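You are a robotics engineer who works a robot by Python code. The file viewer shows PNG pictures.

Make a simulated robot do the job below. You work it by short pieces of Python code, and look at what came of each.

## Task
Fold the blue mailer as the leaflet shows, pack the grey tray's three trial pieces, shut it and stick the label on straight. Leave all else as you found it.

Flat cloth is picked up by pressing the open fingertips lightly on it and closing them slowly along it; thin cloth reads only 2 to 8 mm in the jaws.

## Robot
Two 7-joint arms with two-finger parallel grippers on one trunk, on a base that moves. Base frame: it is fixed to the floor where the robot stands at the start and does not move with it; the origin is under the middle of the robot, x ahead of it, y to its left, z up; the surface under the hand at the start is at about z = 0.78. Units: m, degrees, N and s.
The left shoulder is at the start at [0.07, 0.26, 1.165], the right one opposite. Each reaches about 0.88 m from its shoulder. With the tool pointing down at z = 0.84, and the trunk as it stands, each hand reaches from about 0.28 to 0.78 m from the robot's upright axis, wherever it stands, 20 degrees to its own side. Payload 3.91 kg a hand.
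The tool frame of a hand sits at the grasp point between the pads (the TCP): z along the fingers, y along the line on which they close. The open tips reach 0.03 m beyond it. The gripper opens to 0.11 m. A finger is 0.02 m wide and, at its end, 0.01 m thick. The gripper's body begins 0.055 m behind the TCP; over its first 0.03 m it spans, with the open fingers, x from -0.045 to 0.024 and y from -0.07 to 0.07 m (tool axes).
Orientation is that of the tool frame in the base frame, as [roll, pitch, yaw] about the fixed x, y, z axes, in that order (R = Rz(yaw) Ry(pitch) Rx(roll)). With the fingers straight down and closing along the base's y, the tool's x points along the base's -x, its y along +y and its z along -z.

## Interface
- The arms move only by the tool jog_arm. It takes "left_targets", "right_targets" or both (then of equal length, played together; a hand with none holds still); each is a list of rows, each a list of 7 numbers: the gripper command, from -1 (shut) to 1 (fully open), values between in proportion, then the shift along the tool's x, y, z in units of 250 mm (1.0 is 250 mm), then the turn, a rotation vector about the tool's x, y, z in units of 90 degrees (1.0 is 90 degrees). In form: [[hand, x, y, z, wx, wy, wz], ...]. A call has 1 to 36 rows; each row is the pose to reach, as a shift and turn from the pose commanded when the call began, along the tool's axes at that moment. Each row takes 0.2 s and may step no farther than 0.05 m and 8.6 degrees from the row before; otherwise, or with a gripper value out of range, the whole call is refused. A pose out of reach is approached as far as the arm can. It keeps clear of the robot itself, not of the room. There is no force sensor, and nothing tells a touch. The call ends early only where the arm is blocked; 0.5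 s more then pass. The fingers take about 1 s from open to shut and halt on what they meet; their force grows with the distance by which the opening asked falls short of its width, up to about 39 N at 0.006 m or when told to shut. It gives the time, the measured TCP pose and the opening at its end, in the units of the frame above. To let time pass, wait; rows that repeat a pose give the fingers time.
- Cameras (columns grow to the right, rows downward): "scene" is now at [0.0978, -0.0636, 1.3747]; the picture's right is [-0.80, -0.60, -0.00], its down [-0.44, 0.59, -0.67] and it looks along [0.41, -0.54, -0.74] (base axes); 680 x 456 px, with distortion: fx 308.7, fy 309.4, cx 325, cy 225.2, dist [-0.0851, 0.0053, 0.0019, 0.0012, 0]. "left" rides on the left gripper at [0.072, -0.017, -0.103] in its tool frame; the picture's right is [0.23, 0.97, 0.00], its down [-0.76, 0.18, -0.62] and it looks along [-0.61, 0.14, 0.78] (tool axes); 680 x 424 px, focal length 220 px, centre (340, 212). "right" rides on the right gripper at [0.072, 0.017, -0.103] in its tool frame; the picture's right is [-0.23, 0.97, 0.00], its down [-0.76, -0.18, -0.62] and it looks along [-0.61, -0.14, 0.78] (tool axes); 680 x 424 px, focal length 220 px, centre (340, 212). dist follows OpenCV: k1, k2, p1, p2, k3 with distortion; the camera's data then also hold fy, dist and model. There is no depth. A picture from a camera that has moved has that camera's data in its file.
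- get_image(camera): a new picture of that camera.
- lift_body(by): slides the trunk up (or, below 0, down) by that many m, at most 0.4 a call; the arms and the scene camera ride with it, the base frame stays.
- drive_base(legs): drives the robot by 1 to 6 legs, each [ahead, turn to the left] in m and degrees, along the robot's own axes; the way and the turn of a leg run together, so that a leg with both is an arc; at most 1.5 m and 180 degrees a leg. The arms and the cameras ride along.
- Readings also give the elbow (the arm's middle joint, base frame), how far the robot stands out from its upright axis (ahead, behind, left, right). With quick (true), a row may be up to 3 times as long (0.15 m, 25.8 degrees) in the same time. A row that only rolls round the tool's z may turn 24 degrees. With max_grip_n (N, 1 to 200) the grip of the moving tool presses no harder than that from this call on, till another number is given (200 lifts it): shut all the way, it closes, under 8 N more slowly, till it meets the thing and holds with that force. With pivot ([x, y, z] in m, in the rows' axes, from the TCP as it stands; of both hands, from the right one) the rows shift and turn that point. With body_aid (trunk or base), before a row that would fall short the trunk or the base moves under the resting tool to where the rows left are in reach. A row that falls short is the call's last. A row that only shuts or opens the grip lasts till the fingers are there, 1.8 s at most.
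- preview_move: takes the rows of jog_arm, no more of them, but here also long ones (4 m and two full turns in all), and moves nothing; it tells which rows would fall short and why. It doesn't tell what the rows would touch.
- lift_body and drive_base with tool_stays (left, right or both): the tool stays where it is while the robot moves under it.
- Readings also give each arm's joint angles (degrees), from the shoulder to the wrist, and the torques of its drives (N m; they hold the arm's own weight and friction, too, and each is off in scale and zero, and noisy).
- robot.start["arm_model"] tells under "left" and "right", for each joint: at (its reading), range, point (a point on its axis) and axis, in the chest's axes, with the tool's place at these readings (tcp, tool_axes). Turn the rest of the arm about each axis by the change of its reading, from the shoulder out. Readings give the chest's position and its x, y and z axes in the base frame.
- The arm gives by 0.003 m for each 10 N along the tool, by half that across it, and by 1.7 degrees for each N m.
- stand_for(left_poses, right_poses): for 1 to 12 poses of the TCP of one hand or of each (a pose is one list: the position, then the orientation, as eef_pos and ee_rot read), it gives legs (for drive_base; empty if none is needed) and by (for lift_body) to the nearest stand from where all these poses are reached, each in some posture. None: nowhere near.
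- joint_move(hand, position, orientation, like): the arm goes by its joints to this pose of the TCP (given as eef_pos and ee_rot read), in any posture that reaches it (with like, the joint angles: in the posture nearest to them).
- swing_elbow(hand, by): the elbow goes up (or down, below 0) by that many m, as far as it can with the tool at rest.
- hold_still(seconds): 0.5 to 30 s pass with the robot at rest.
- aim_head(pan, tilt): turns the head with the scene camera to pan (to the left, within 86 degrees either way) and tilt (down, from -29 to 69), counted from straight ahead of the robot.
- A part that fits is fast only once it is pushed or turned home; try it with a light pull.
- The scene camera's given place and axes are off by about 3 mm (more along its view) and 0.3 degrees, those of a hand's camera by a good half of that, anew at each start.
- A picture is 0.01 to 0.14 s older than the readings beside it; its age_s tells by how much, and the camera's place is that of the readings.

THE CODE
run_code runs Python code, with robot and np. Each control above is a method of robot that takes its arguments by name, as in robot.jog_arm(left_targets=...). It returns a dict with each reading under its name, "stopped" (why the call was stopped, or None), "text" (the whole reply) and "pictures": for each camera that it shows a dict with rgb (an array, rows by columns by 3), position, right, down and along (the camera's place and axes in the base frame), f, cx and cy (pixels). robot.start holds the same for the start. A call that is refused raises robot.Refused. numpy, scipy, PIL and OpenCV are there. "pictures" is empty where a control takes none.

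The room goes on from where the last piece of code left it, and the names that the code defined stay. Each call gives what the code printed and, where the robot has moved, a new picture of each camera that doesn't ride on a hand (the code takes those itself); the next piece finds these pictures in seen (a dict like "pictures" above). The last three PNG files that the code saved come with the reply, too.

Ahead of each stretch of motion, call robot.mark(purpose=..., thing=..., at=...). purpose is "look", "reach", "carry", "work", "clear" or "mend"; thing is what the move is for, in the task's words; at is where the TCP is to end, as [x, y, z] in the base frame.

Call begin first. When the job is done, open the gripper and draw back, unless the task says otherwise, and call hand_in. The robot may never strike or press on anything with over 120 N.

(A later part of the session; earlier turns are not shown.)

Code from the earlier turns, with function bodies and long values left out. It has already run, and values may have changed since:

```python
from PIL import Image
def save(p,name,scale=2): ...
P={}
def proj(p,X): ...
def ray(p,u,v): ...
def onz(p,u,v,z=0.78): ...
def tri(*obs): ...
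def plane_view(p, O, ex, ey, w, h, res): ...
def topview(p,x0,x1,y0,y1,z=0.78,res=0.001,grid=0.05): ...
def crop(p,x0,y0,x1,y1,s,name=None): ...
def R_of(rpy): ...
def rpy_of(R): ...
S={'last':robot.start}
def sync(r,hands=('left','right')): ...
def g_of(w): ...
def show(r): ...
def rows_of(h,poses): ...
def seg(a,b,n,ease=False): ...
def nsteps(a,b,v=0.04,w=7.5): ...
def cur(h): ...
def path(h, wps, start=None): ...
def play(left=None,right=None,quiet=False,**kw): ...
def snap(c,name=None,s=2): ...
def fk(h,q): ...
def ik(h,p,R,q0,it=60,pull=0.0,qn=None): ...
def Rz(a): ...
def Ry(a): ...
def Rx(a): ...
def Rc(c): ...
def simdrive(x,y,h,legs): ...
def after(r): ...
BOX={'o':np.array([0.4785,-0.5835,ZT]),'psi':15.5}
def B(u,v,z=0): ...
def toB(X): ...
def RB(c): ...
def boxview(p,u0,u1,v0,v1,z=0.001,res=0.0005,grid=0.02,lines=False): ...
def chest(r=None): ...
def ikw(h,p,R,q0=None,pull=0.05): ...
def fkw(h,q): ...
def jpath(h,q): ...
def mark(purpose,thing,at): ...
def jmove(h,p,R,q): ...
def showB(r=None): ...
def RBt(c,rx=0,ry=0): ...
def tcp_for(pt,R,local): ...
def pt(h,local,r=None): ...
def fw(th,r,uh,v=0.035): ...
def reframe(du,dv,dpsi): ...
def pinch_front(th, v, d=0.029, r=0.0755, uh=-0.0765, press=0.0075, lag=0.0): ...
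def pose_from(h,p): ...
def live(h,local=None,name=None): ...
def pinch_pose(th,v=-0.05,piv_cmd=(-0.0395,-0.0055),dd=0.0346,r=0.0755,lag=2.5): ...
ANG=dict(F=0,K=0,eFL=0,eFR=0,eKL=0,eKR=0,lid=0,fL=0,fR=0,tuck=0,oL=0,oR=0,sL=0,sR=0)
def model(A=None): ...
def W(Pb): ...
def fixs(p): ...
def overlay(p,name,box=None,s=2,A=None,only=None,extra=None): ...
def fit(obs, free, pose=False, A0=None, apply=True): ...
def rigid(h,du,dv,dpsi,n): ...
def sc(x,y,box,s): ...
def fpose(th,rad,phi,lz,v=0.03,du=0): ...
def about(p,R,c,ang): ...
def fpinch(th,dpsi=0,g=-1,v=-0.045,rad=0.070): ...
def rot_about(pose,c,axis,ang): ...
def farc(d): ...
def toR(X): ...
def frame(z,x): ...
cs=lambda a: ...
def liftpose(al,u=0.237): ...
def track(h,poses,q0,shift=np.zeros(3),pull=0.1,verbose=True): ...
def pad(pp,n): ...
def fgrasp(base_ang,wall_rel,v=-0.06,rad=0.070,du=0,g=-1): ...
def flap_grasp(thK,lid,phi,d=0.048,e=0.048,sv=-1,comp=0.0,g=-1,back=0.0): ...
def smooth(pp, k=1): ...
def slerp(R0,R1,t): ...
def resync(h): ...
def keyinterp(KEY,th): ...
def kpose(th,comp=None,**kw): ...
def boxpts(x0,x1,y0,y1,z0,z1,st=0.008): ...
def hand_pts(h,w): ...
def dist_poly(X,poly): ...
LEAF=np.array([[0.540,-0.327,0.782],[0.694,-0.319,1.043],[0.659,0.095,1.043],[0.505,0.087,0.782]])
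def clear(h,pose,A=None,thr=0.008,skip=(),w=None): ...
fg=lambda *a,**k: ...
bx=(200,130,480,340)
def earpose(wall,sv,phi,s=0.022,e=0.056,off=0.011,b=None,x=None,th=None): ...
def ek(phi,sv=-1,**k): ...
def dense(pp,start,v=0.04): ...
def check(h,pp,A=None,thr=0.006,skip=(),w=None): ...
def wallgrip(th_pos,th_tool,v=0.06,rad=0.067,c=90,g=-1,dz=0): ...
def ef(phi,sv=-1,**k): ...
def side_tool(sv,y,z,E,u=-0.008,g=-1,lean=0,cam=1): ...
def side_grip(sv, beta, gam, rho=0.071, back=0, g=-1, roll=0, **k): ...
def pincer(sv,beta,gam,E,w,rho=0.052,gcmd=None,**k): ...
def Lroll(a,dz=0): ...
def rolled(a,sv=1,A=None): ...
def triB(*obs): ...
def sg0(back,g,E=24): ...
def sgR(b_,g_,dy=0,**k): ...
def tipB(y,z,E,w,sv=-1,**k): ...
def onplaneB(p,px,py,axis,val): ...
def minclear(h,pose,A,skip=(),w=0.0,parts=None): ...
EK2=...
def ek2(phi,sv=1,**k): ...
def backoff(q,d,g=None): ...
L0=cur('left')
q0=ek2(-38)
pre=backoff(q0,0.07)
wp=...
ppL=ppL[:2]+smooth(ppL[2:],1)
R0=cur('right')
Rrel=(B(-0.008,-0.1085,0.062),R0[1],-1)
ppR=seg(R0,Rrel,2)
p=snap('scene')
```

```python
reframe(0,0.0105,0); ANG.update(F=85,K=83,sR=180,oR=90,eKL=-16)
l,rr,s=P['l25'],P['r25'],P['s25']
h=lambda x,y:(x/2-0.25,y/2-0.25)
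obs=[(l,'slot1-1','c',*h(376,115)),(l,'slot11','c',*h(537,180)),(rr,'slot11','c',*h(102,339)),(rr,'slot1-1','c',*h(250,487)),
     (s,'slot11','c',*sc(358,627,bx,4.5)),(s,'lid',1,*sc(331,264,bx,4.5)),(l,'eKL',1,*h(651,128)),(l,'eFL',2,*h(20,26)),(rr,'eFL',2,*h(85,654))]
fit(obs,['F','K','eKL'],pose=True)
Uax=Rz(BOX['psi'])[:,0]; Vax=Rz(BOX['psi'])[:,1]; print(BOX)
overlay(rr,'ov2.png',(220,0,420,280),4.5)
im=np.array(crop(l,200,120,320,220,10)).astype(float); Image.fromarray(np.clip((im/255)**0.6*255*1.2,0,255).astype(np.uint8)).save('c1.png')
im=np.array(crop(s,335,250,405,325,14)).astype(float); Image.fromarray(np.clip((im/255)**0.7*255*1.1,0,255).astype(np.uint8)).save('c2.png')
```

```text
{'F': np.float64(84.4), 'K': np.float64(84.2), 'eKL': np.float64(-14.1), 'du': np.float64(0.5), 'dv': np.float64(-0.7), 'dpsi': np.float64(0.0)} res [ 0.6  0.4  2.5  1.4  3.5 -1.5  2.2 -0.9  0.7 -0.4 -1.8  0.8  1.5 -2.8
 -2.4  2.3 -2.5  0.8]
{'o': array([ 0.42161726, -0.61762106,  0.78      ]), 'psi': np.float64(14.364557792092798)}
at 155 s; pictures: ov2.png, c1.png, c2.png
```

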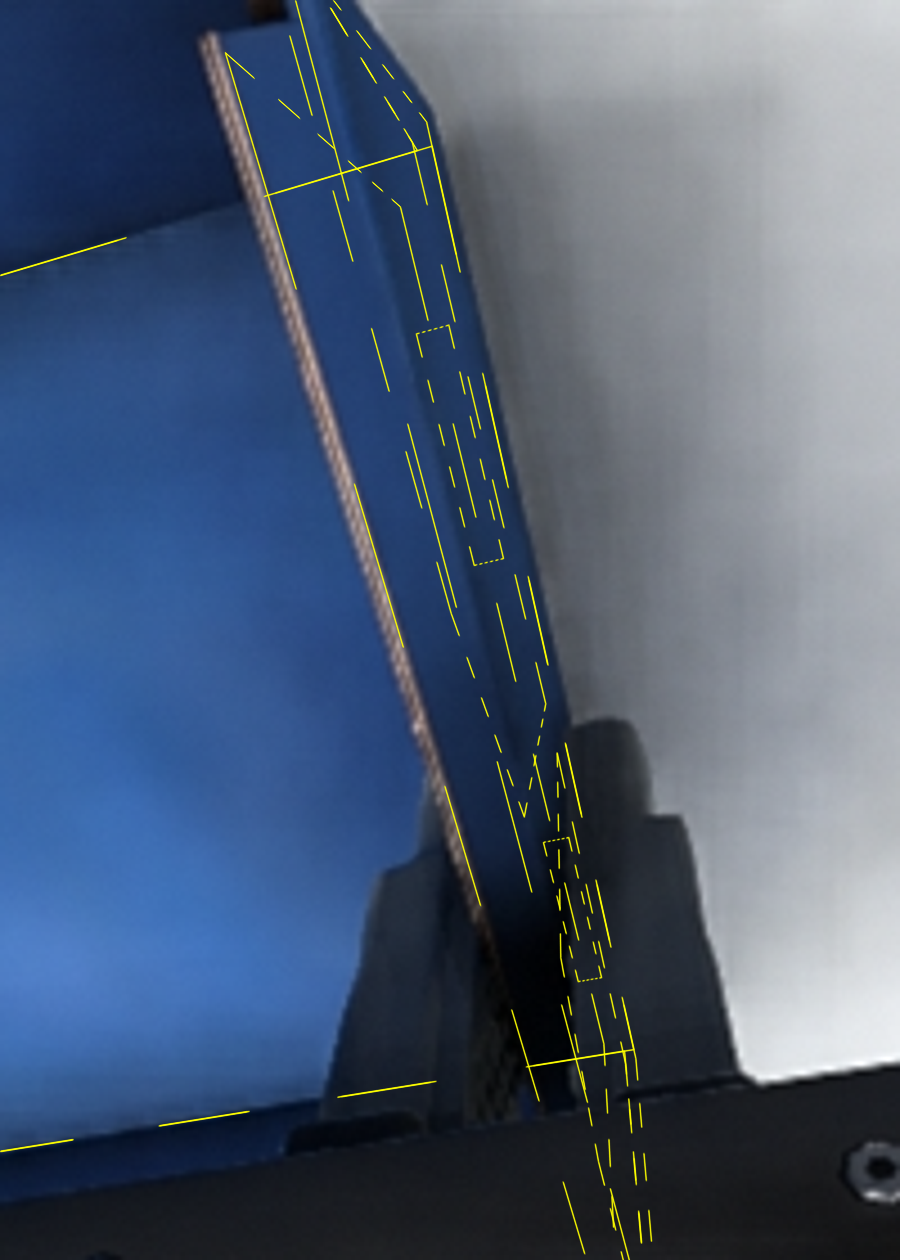

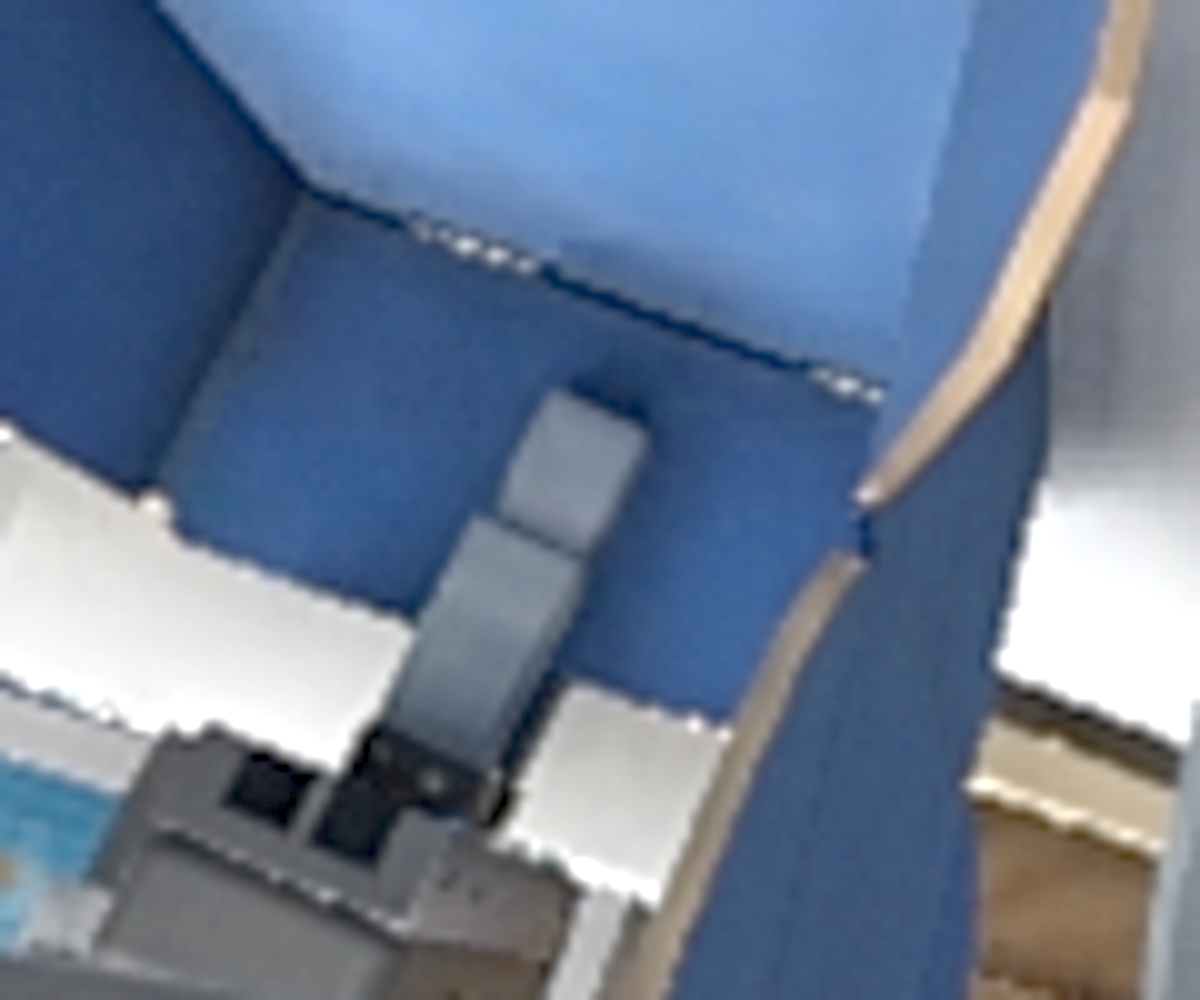

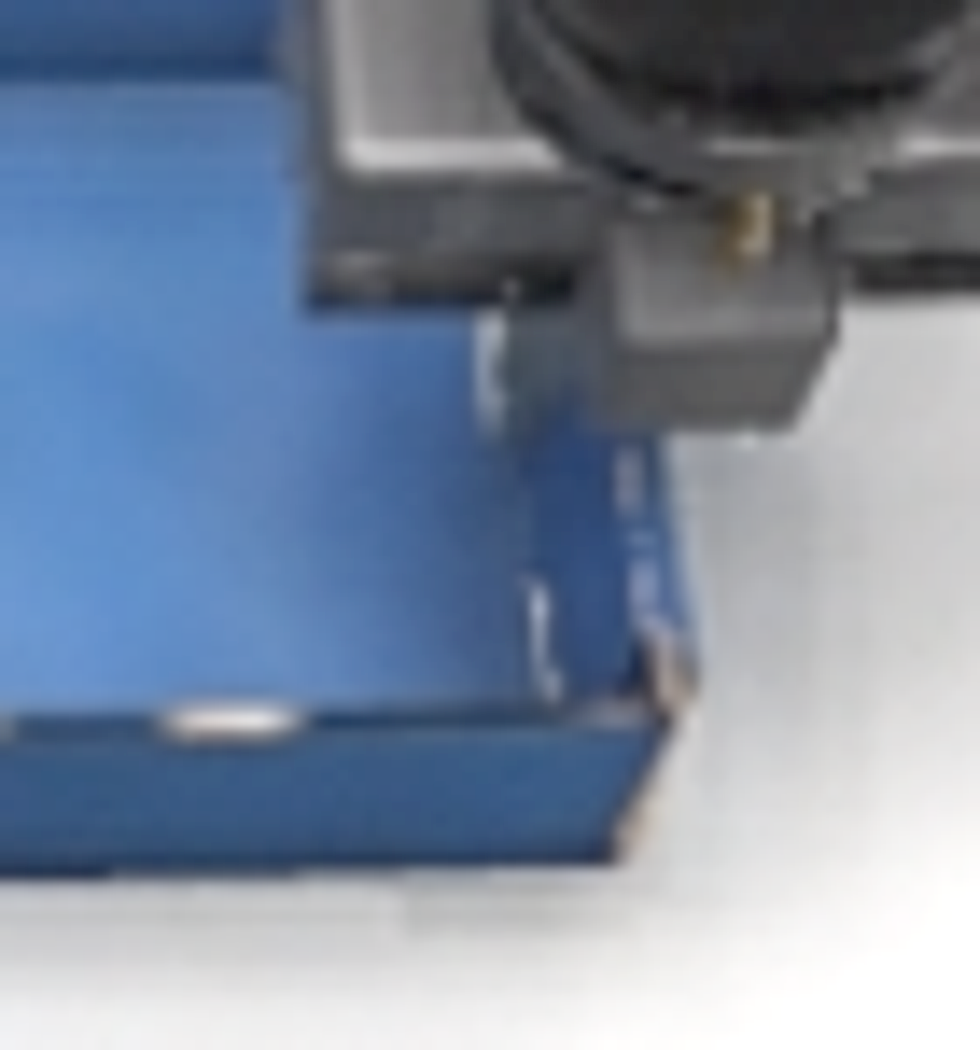

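```python
ph=[-32,-15,0,15,30,45,60,75,90,103,116,129,141,152,162,170,173]
pp=dense([ek2(-32)],cur('left'),0.035)
n0=len(pp)
pp+=dense([ek2(a) for a in ph[1:]],pp[-1],0.03)
pp=pp[:n0-2]+smooth(pp[n0-2:n0+2],1)+pp[n0+2:]
for i,q in enumerate(pp):
    d=minclear('left',q,{},parts=('body','cam','wrist')); d2=minclear('left',q,{},skip=('eKL',) if i>=n0 else (),parts=('f+','f-'))
    print(i,np.round(toB(q[0]+0.03*q[1][:,2])*1000),round(d[0]*1000),d[1],round(d2[0]*1000),d2[1])
xr,Rr=live('right')
```

```text
0 [126. 172.  57.] 33 body/leaflet 17 f-/eKL
1 [117. 161.  40.] 23 body/fL 2 f-/eKL
2 [105. 162.  35.] 24 body/fL 27 f+/table
3 [ 92. 168.  35.] 30 body/fL 26 f-/oL
4 [ 77. 169.  36.] 28 body/fL 27 f-/oL
5 [ 64. 167.  37.] 26 body/fL 28 f-/oL
6 [ 51. 161.  38.] 33 body/fL 29 f-/oL
7 [ 40. 151.  39.] 19 body/fL 30 f-/oL
8 [ 32. 139.  40.] 22 body/eFL 31 f-/oL
9 [ 28. 126.  40.] 12 body/eFL 31 f-/oL
10 [ 27. 113.  40.] 9 body/eFL 31 f-/oL
11 [ 30. 101.  40.] 9 body/eFL 31 f-/base
12 [34. 90. 40.] 10 body/F 31 f-/base
13 [41. 80. 39.] 14 body/F 31 f+/K
14 [49. 72. 38.] 19 body/F 23 f+/K
15 [57. 67. 38.] 21 body/lid 15 f+/K
16 [65. 64. 37.] 15 body/lid 8 f+/K
17 [67. 63. 37.] 12 body/lid 5 f+/K
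  live right tcp [  -7.3 -116.9   59. ] err [ 1.2  1.4 -3. ] [0.1 0.  0.4]
at 155 s; pictures: none, as the robot has not moved
```

```python
R0=cur('right'); Rhold=(R0[0]+[0,0,-0.007],R0[1],-1)
mark('work','left back ear of the blue mailer',pp[-1][0])
r=play(left=pp,right=seg(R0,Rhold,2),max_grip_n=200)
showB()
live('right',name='r26'); live('left',name='l26')
p=snap('scene'); P['s26']=p
overlay(P['r26'],'ov2.png',A={'eKL':170}); overlay(P['l26'],'ov3.png',A={'eKL':170}); overlay(p,'ov.png',bx,4.5,A={'eKL':170})
```

```text
t 158.9 stopped None
  left [0.45, -0.5399, 0.8413] [143.6, 7.1, 99.6] w 0.0 err mm [-3.6  0.3  0.6] deg [-0.  -0.4  0.3]
     q [78.2, 13.5, -114.4, 104.5, -52.8, -53.1, 80.1] tq [26.14, -1.01, 8.94, 0.7, 0.4, -1.09, 0.1] elb [0.3055, -0.3106, 1.1636]
  right [0.4431, -0.733, 0.839] [179.9, -5.9, 14.4] w 0.0084 err mm [0.4 1.4 4. ] deg [-0.1  0.   0. ]
     q [90.3, 11.8, -124.7, 103.2, -56.0, -12.9, -1.8] tq [17.52, -1.37, 4.22, 2.41, 0.39, 0.57, -0.2] elb [0.4628, -0.9266, 1.2355]
  base [-0.0446, -0.7252, 13.4] chest [-0.0442, -0.7226, 1.2519] out [0.56, 0.284, 0.388, 0.381]
  B left tcp [46.8 68.2 61.3] tip [64.3 63.8 37.3] errB [-3.4  1.2  0.6] w 0.0
  B right tcp [  -7.8 -117.1   59. ] tip [  -4.7 -117.2   29.2] errB [0.7 1.2 4. ] w 0.0084
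  live right tcp [  -7.4 -114.9   59.4] err [1.1 3.4 4.4] [-0.1  0.1 -0. ] 
  live left tcp [47.2 69.1 63.3] err [-3.   2.1  2.5] [-0.  -0.5  0.3]
at 159 s; pictures: scene, ov2.png, ov3.png, ov.png
```

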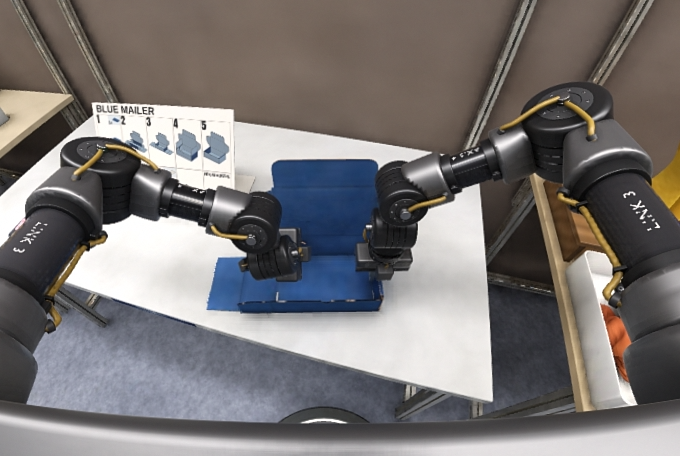

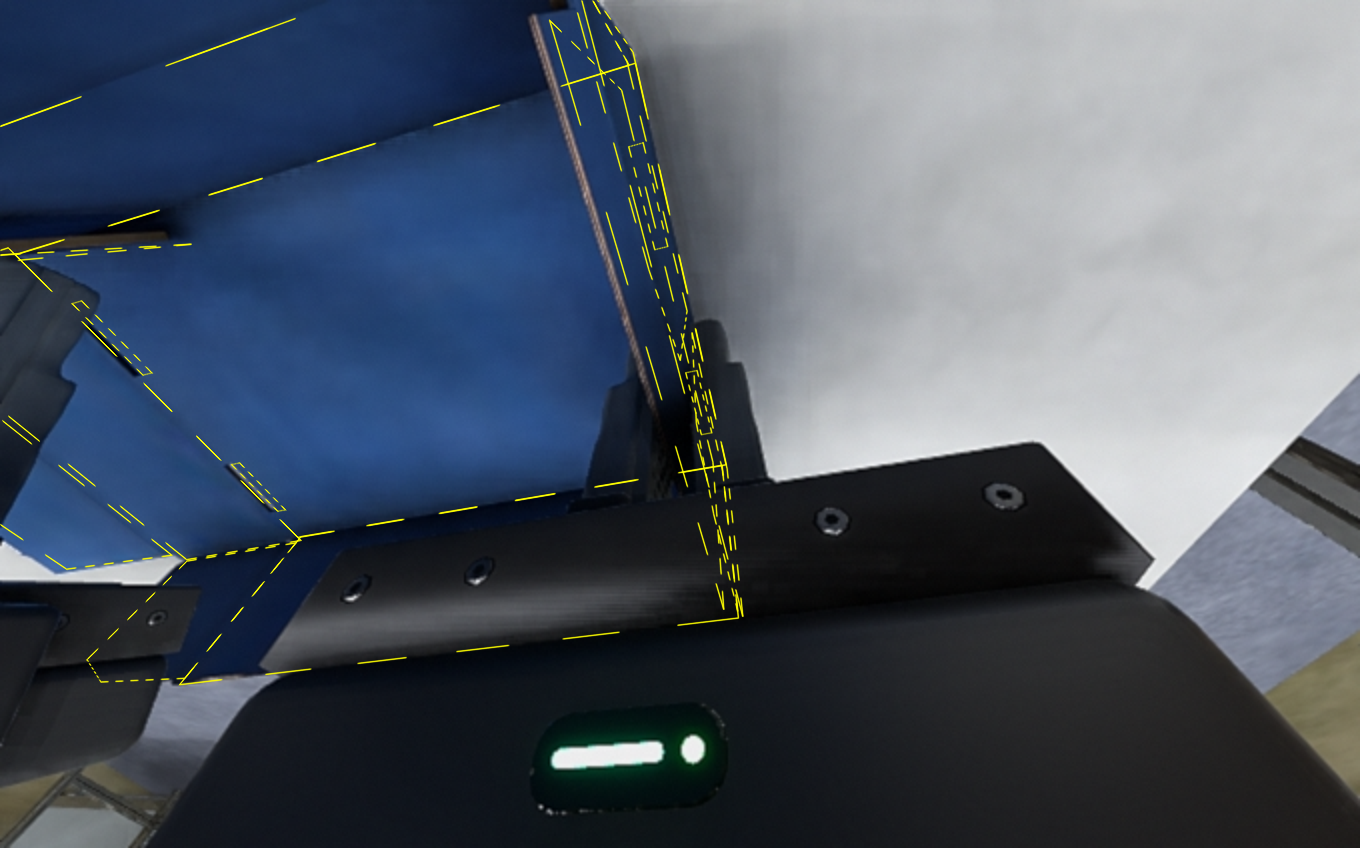

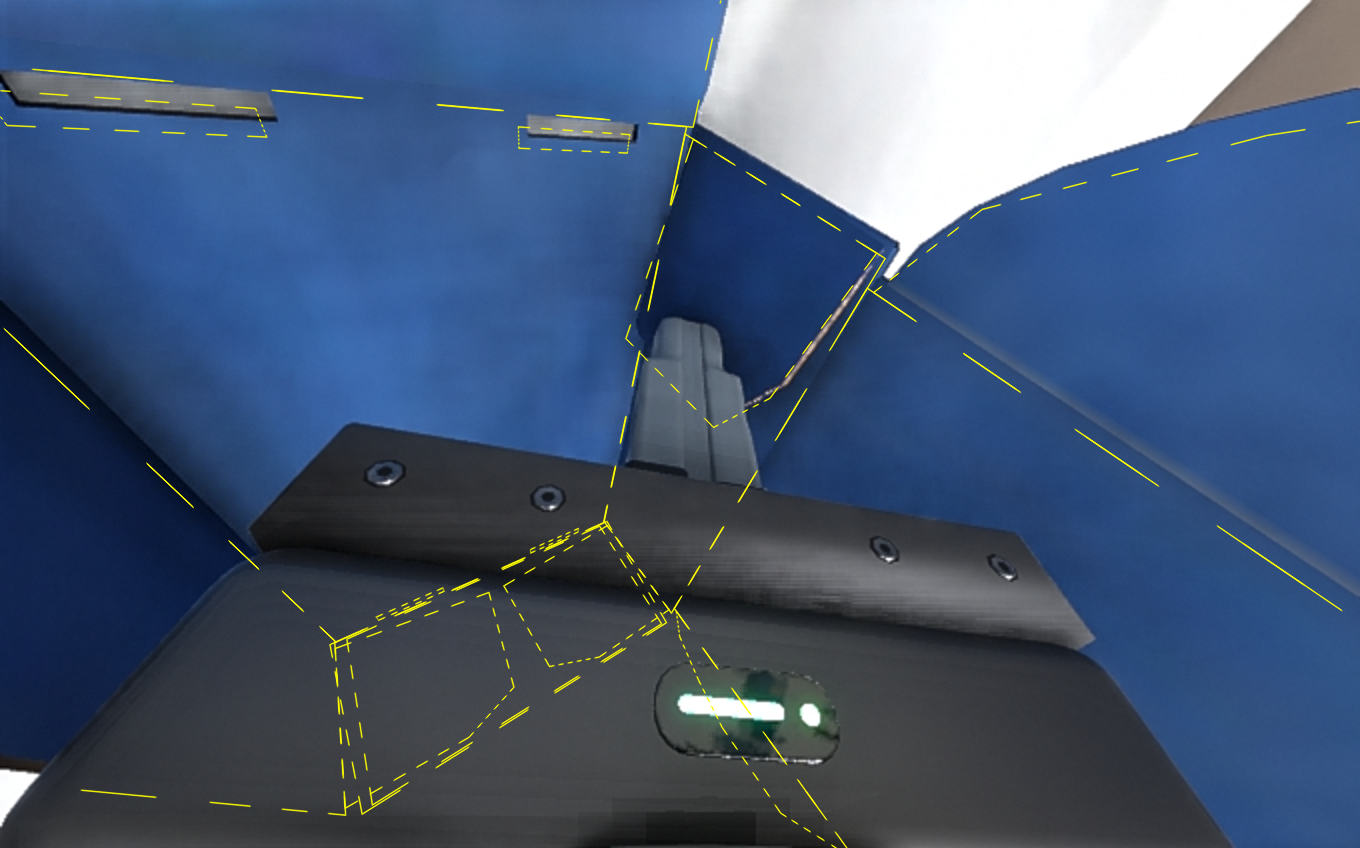

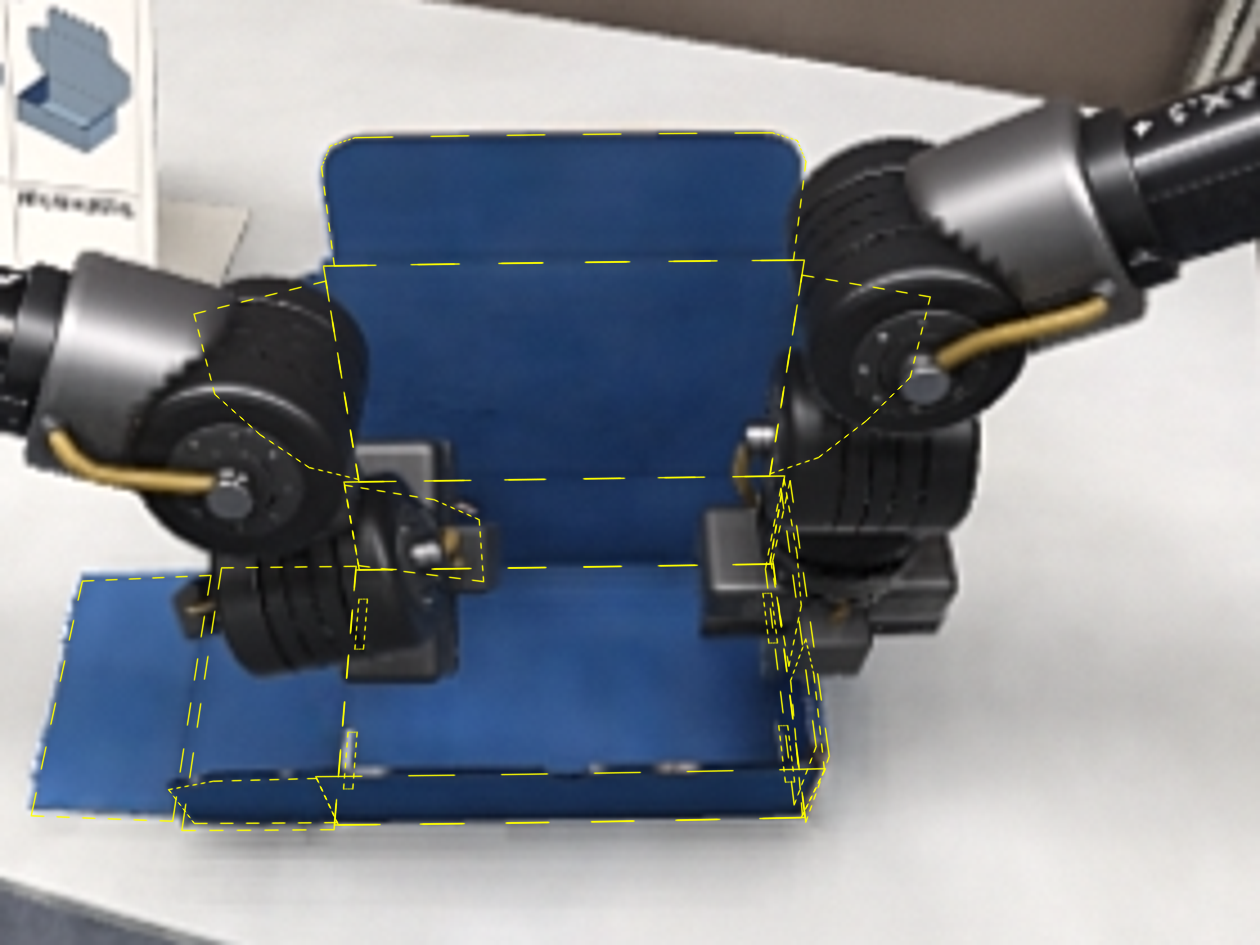

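```python
reframe(0.001,0.002,0)
im=np.array(crop(P['s26'],335,250,405,325,14)).astype(float); Image.fromarray(np.clip((im/255)**0.7*255*1.1,0,255).astype(np.uint8)).save('c2.png')
ANG['eKL']=88
L0=cur('left'); q0=ef(-12,sv=1)
def tipq(u,v,z,R,g=-1): return (B(u,v,z)-0.03*R[:,2],R,g)
wp=[backoff(L0,0.035),
    tipq(0.025,0.078,0.088,slerp(L0[1],q0[1],0.15)),
    tipq(-0.045,0.135,0.105,slerp(L0[1],q0[1],0.7)),
    tipq(-0.102,0.18,0.088,q0[1]),
    q0]
pp=smooth(path('left',wp),1); n0=len(pp)
ph=[0,15,30,45,60,75,90,103,116,129,141,152,162,170,175]
pp+=dense([ef(a,sv=1) for a in ph],pp[-1],0.03)
for i,q in enumerate(pp):
    d=minclear('left',q,{},parts=('body','cam','wrist'),skip=('eKL',) if i<3 else ()); d2=minclear('left',q,{},skip=('eFL',) if i>=n0 else (),parts=('f+','f-'))
    print(i,np.round(toB(q[0]+0.03*q[1][:,2])*1000),round(d[0]*1000),d[1],round(d2[0]*1000),d2[1])
```

```text
0 [46. 66. 65.] 29 body/F 29 f+/K
1 [25. 80. 83.] 39 body/F 32 f-/eKL
2 [ 2. 97. 93.] 60 body/F 29 f-/eKL
3 [-22. 116.  99.] 77 body/fL 40 f+/eKL
4 [-46. 136. 101.] 92 body/fL 38 f-/eFL
5 [-73. 157.  96.] 104 body/eFL 21 f-/eFL
6 [-95. 173.  83.] 100 body/eFL 15 f+/eFL
7 [-102.  174.   61.] 79 body/eFL 11 f+/eFL
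8 [-102.  168.   34.] 52 body/eFL 5 f+/eFL
9 [-91. 171.  35.] 53 body/eFL 30 f-/table
10 [-76. 172.  36.] 54 body/eFL 31 f-/oL
11 [-61. 169.  38.] 52 body/eFL 32 f-/oL
12 [-48. 163.  39.] 50 body/eFL 33 f-/oL
13 [-37. 153.  40.] 47 body/eFL 34 f-/oL
14 [-29. 140.  41.] 43 body/eFL 30 f+/eKL
15 [-24. 126.  41.] 38 body/eFL 20 f+/eKL
16 [-23. 113.  41.] 36 body/eFL 18 f+/eKL
17 [-25. 101.  41.] 35 body/eFL 19 f+/eKL
18 [-30.  89.  41.] 35 body/eFL 28 f+/eKL
19 [-36.  79.  40.] 33 body/F 27 f-/F
20 [-44.  71.  39.] 31 body/F 19 f-/F
21 [-52.  65.  39.] 31 body/F 11 f-/F
22 [-59.  62.  38.] 31 body/F 4 f-/F
23 [-64.  60.  37.] 31 body/F 1 f-/F
at 159 s; pictures: c2.png
```

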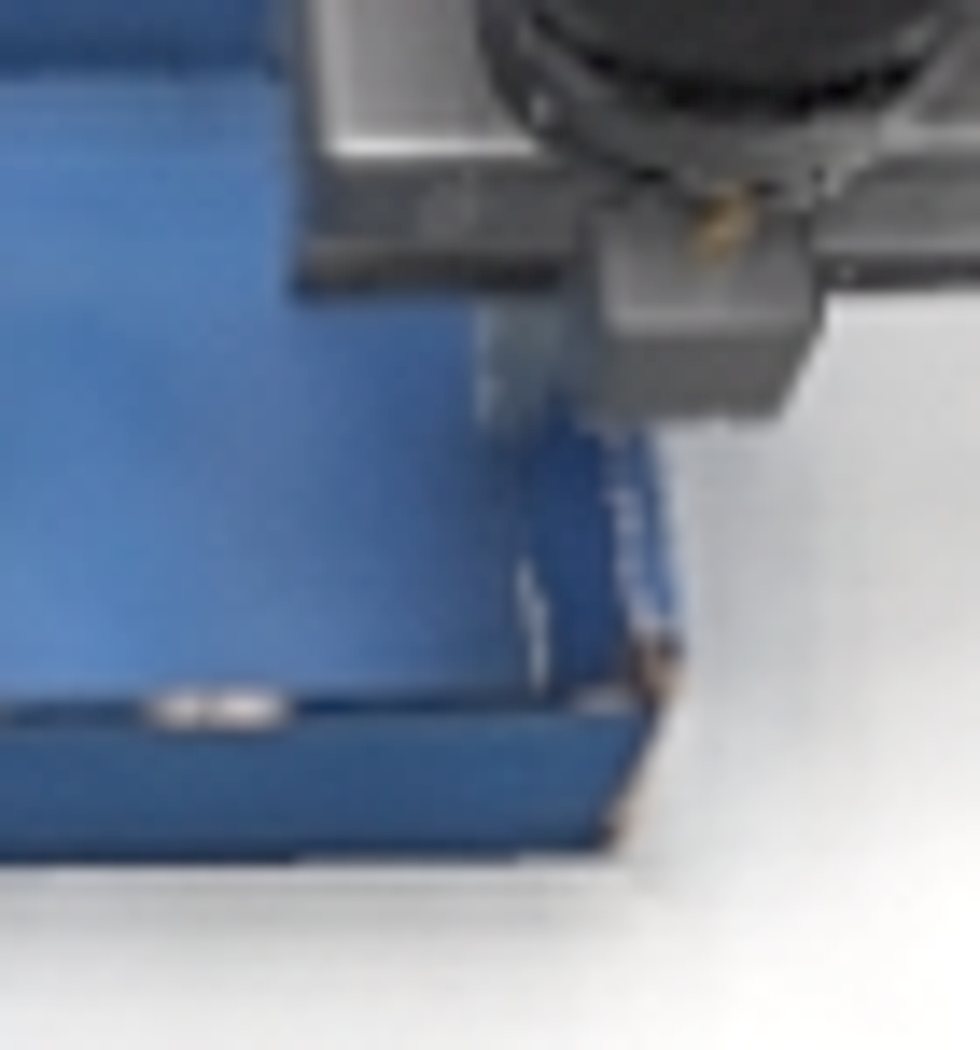

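```python
pp=pp[:-1]
mark('work','left front ear of the blue mailer',pp[-1][0])
r=play(left=pp)
showB()
live('right',name='r27'); live('left',name='l27')
p=snap('scene'); P['s27']=p
overlay(P['r27'],'ov2.png',A={'eFL':170}); overlay(P['l27'],'ov3.png',A={'eFL':170}); overlay(p,'ov.png',bx,4.5,A={'eFL':170})
```

```text
t 163.9 stopped None
  left [0.3436, -0.5603, 0.846] [173.7, 19.7, 102.5] w 0.0 err mm [-0.3  0.6  0.1] deg [ 0.2 -0.3  0.3]
     q [75.1, 23.9, -105.3, 115.0, -54.3, -26.0, 81.7] tq [22.96, -1.48, 8.35, 3.07, 0.68, 0.41, 0.13] elb [0.2722, -0.255, 1.1531]
  right [0.4427, -0.7327, 0.839] [-180.0, -5.9, 14.8] w 0.0084 err mm [-0.   1.7  4. ] deg [-0.   0.1  0.4]
     q [90.2, 11.8, -124.7, 103.4, -55.8, -13.2, -2.1] tq [18.54, -1.11, 3.17, 1.38, 0.46, -0.17, 0.03] elb [0.4603, -0.9256, 1.2356]
  base [-0.0446, -0.7252, 13.4] chest [-0.0438, -0.7237, 1.2527] out [0.56, 0.284, 0.455, 0.382]
  B left tcp [-62.4  72.9  66. ] tip [-59.4  62.7  37.9] errB [-0.2  0.6  0.1] w 0.0
  B right tcp [  -9.1 -118.7   59. ] tip [  -6.  -118.7   29.2] errB [0.4 1.6 4. ] w 0.0084
  live right tcp [  -8.7 -116.9   58.6] err [0.8 3.4 3.6] [-0.1 -0.   0.4] 
  live left tcp [-61.3  73.   65.8] err [ 0.9  0.7 -0.1] [ 0.  -0.4  0.3]
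at 164 s; pictures: scene, ov2.png, ov3.png, ov.png
```

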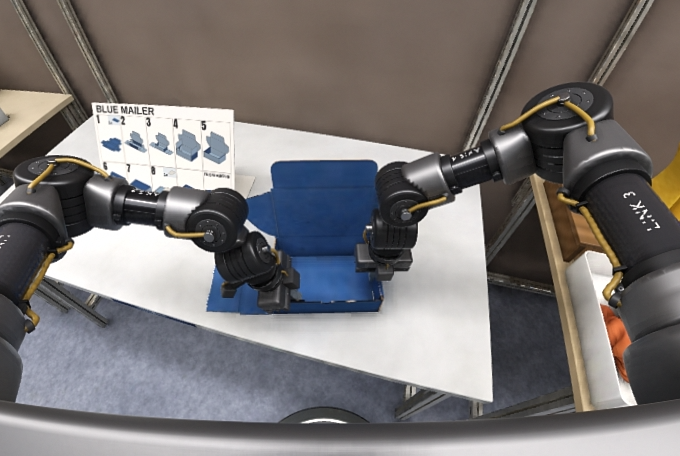

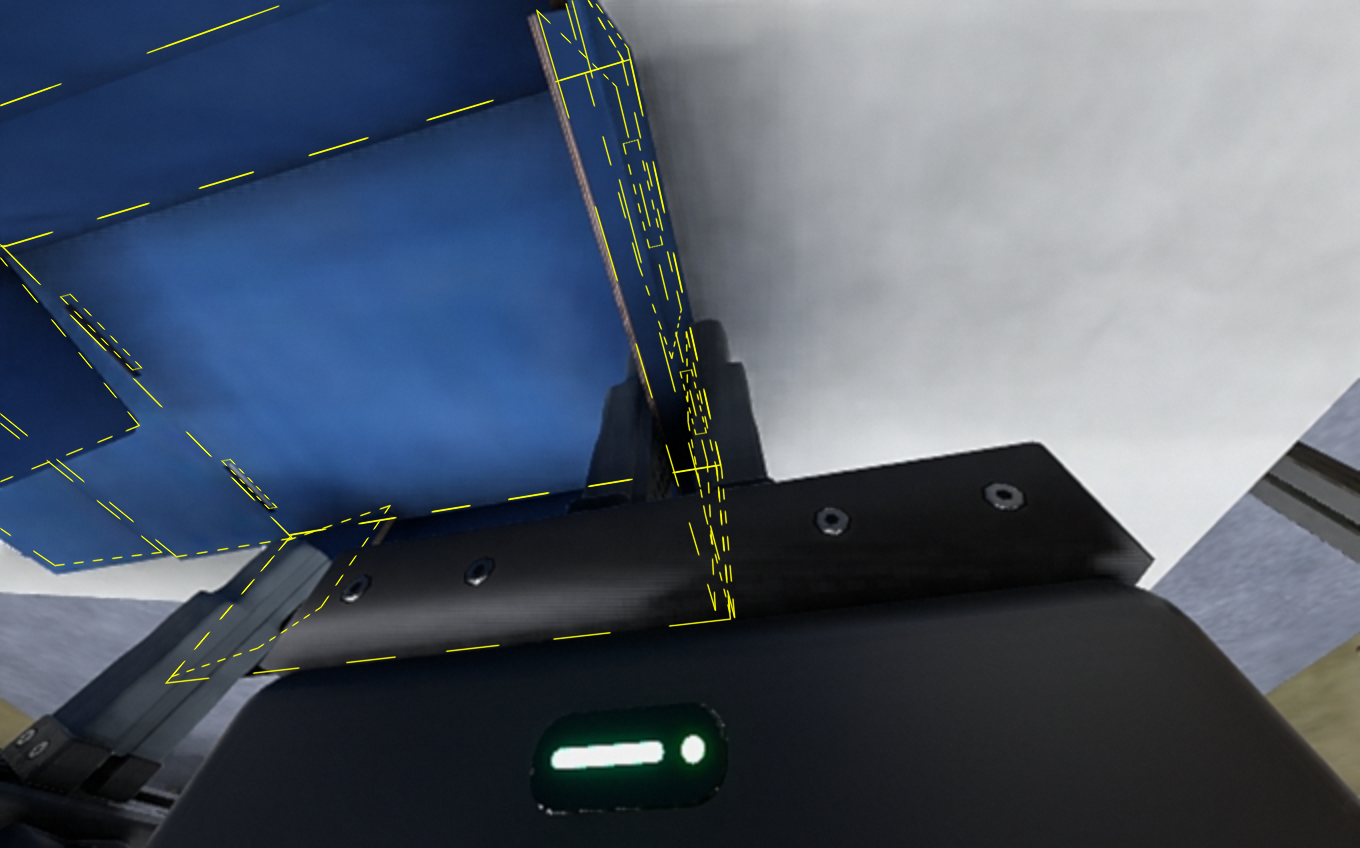

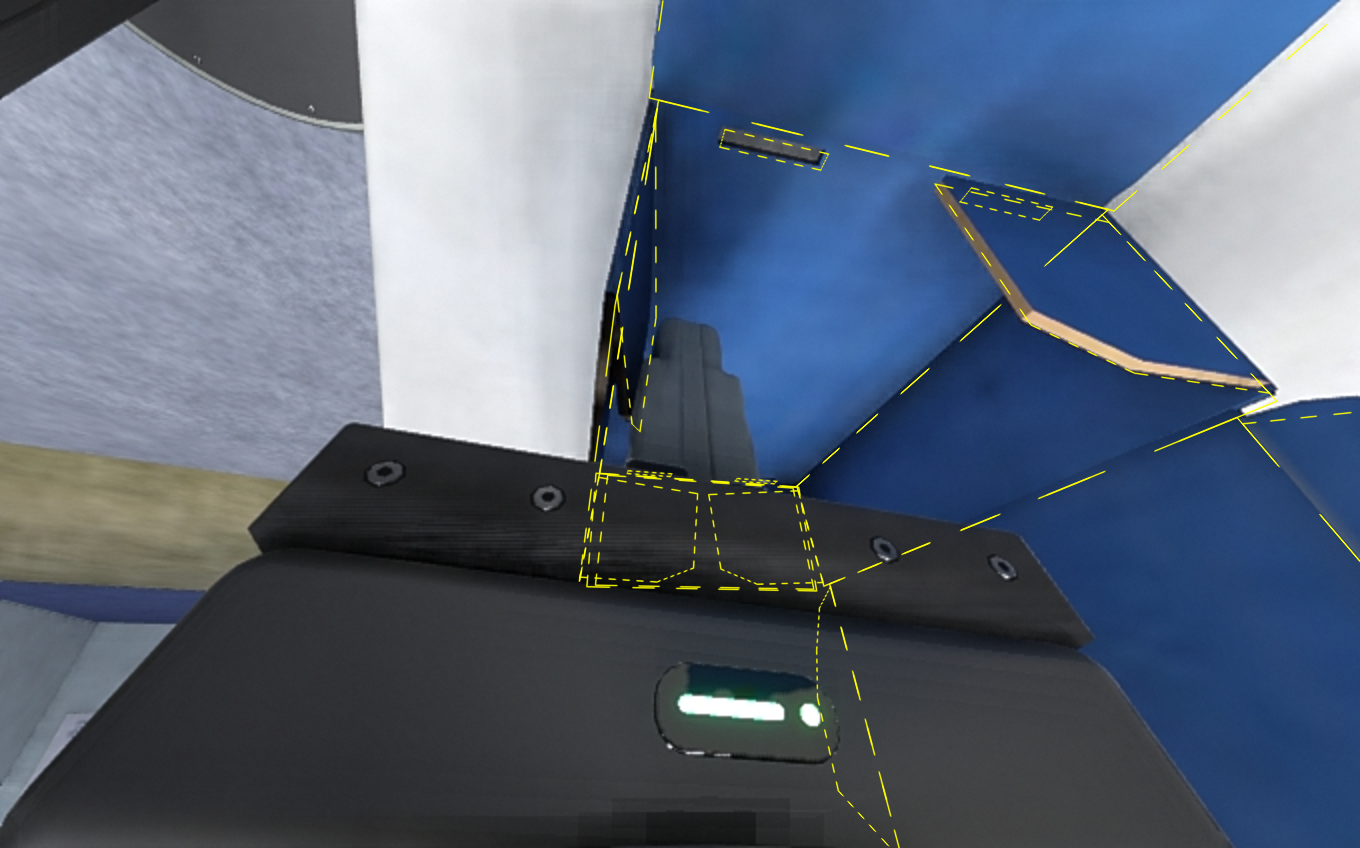

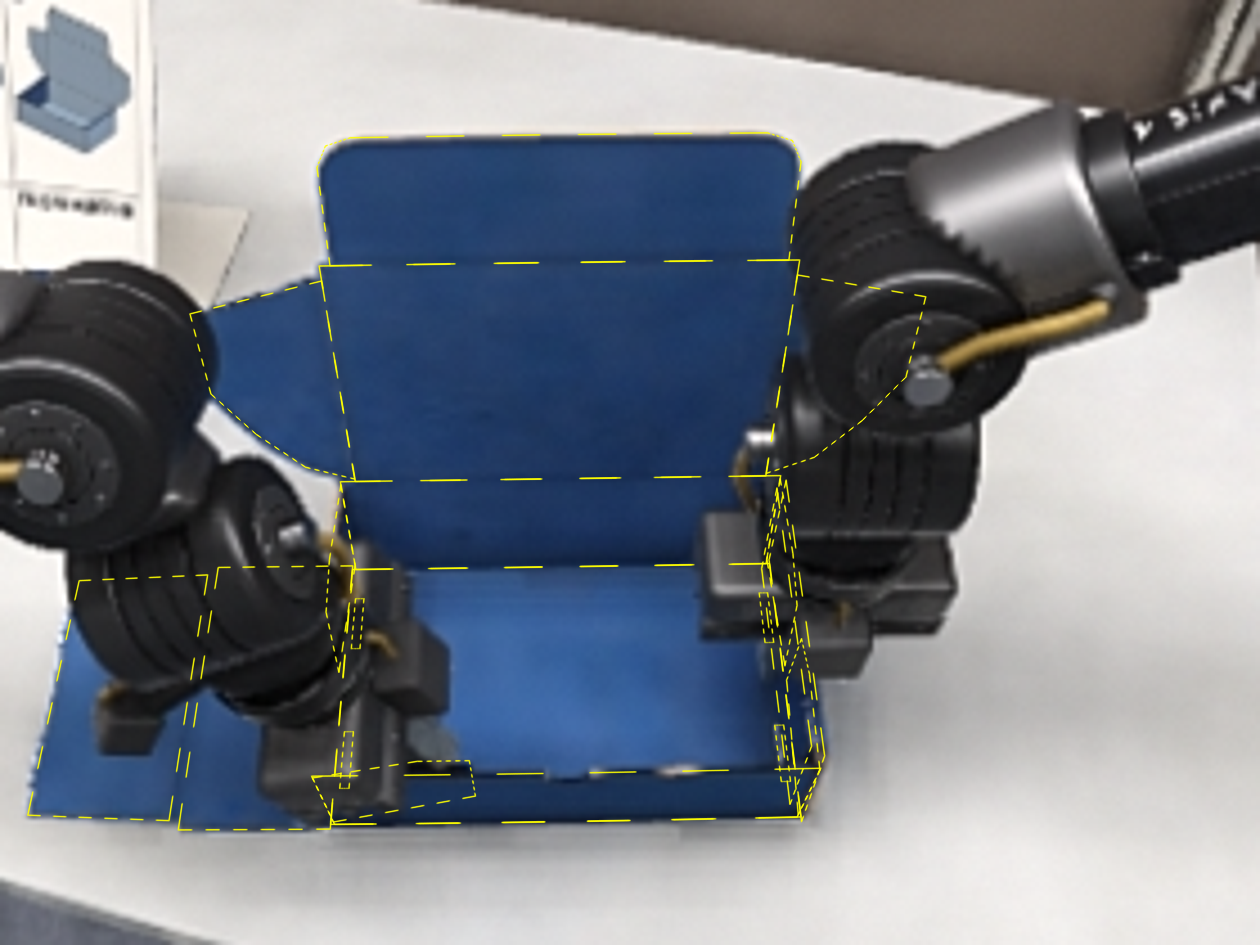

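```python
ANG['eFL']=88
L0=cur('left')
roll=9
for E in (14,18,22):
    q=side_grip(1,roll,E,roll=roll,g=g_of(0.04),back=0.0); print(E,np.round(toB(q[0])*1000,1),minclear('left',q,{},w=0.04))
edge=np.array([-0.12,0.0012])+0.398*np.array(cs(roll)); print('edge',edge)
Eg=18
preL=side_tool(1,edge[0]+0.05*cs(Eg)[0],edge[1]+0.05*cs(Eg)[1],Eg,g=g_of(0.04))
print(np.round(toB(preL[0])*1000,1),minclear('left',preL,{},w=0.04))
wp=[tipq(-0.048,0.072,0.062,L0[1]),
    tipq(-0.043,0.088,0.098,L0[1]),
    tipq(-0.035,0.15,0.112,slerp(L0[1],preL[1],0.12)),
    tipq(-0.02,0.235,0.10,slerp(L0[1],preL[1],0.55),g_of(0.02)),
    preL]
ppL=smooth(path('left',wp),1)
for i,q in enumerate(ppL):
    d=minclear('left',q,{},w=(q[2]+1)*0.055)
    print(i,np.round(toB(q[0]+0.03*q[1][:,2])*1000),round(d[0]*1000),d[1])
track('left',ppL[::3]+[ppL[-1]],S['last']['left_joint angles']);
print(robot.preview_move(left_targets=rows_of('left',ppL))['text'])
```

```text
14 [ -8.  268.4  69.2] (np.float64(0.014604141528326342), 'body/table')
18 [ -8.  267.   74.2] (np.float64(0.024592294534583448), 'body/table')
22 [ -8.  265.2  79. ] (np.float64(0.03471353190195359), 'body/table')
edge [0.27309996 0.06346092]
[ -8.  320.7  78.9] (np.float64(0.029333745354720664), 'body/table')
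0 [-48.  72.  62.] 17 f-/F
1 [-43.  92.  91.] 21 f-/eFL
2 [-39. 119. 105.] 26 f-/eFL
3 [-35. 146. 110.] 40 f-/eFL
4 [-32. 164. 110.] 52 f-/eFL
5 [-29. 178. 108.] 62 f-/eFL
6 [-26. 192. 106.] 74 f+/eFL
7 [-24. 206. 104.] 86 f+/eFL
8 [-22. 221. 102.] 86 f-/iL
9 [-20. 234.  99.] 81 f-/iL
10 [-17. 244.  95.] 75 f-/iL
11 [-15. 253.  90.] 68 f-/iL
12 [-13. 263.  85.] 59 body/table
13 [-11. 272.  80.] 48 body/table
14 [ -9. 282.  75.] 38 body/table
15 [ -8. 292.  70.] 29 body/table
    [  76   26 -101  116  -59  -23   82] 0.0
    [ 77  44 -95 125 -55 -19  63] 0.0
    [ 64  59 -87 123 -41 -13  24] 0.0
    [ 53  66 -81 114 -29   7  -9] 0.0
    [ 48  65 -79  99 -25  30 -35] 0.0
    [ 50  59 -84  78 -32  55 -63] 0.0
    [ 49  59 -81  78 -34  55 -65] 0.0
every row is in reach
at 164 s; pictures: scene
```

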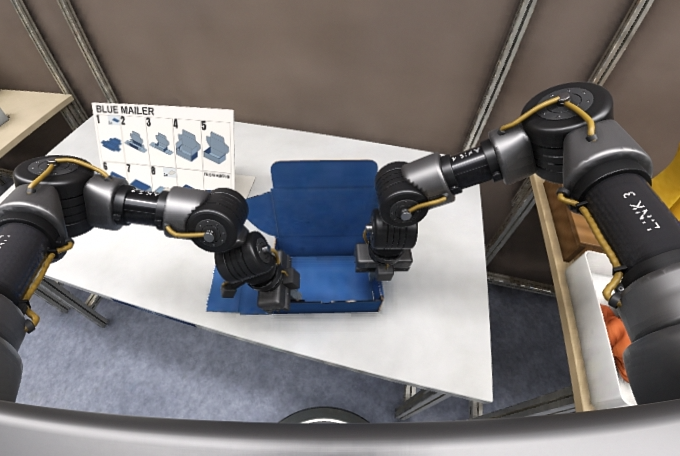

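```python
R0=cur('right')
Ropen=(R0[0]+[0,0,0.002]+0.002*Vax,R0[1],g_of(0.017))
ppR=[R0]*3+seg(R0,Ropen,3)
mark('reach','left side wall of the blue mailer',ppL[-1][0])
r=play(left=ppL[:10],right=ppR)
showB()
live('right',name='r28'); live('left',name='l28')
p=snap('scene'); P['s28']=p
overlay(P['r28'],'ov2.png'); overlay(P['l28'],'ov3.png'); overlay(p,'ov.png',bx,4.5)
```

```text
t 166.4 stopped None
  left [0.3324, -0.3752, 0.8961] [132.1, 21.5, 49.6] w 0.02 err mm [-0.5 -1.3 -1.9] deg [-0.1 -0.1  0.3]
     q [65.6, 66.5, -99.9, 114.2, -19.8, 6.9, -6.9] tq [16.67, 7.71, 9.12, 2.82, 1.11, 0.54, 0.17] elb [0.042, -0.0937, 1.1715]
  right [0.4416, -0.7293, 0.8348] [-179.8, -5.7, 14.5] w 0.0168 err mm [-0.6  3.1 -2.2] deg [0.1 0.3 0.2]
     q [89.7, 11.6, -124.7, 103.1, -55.6, -13.4, -2.0] tq [25.32, -0.67, 6.86, 0.8, 0.12, -0.36, -0.14] elb [0.462, -0.9231, 1.2338]
  base [-0.0446, -0.7252, 13.4] chest [-0.0433, -0.7241, 1.2531] out [0.56, 0.284, 0.668, 0.381]
  B left tcp [-27.3 255.  116.1] tip [-20.5 232.5  97.4] errB [-0.9 -1.1 -1.9] w 0.02
  B right tcp [  -9.3 -115.1   54.8] tip [  -6.4 -115.    24.9] errB [ 0.2  3.2 -2.2] w 0.0168
  live right tcp [  -9.8 -115.3   56.4] err [-0.3  3.  -0.6] [0.  0.1 0.2] 
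  live left tcp [-26.5 258.1 115.6] err [-0.1  2.  -2.4] [-0.1 -0.3  0.2]
at 166 s; pictures: scene, ov2.png, ov3.png, ov.png
```

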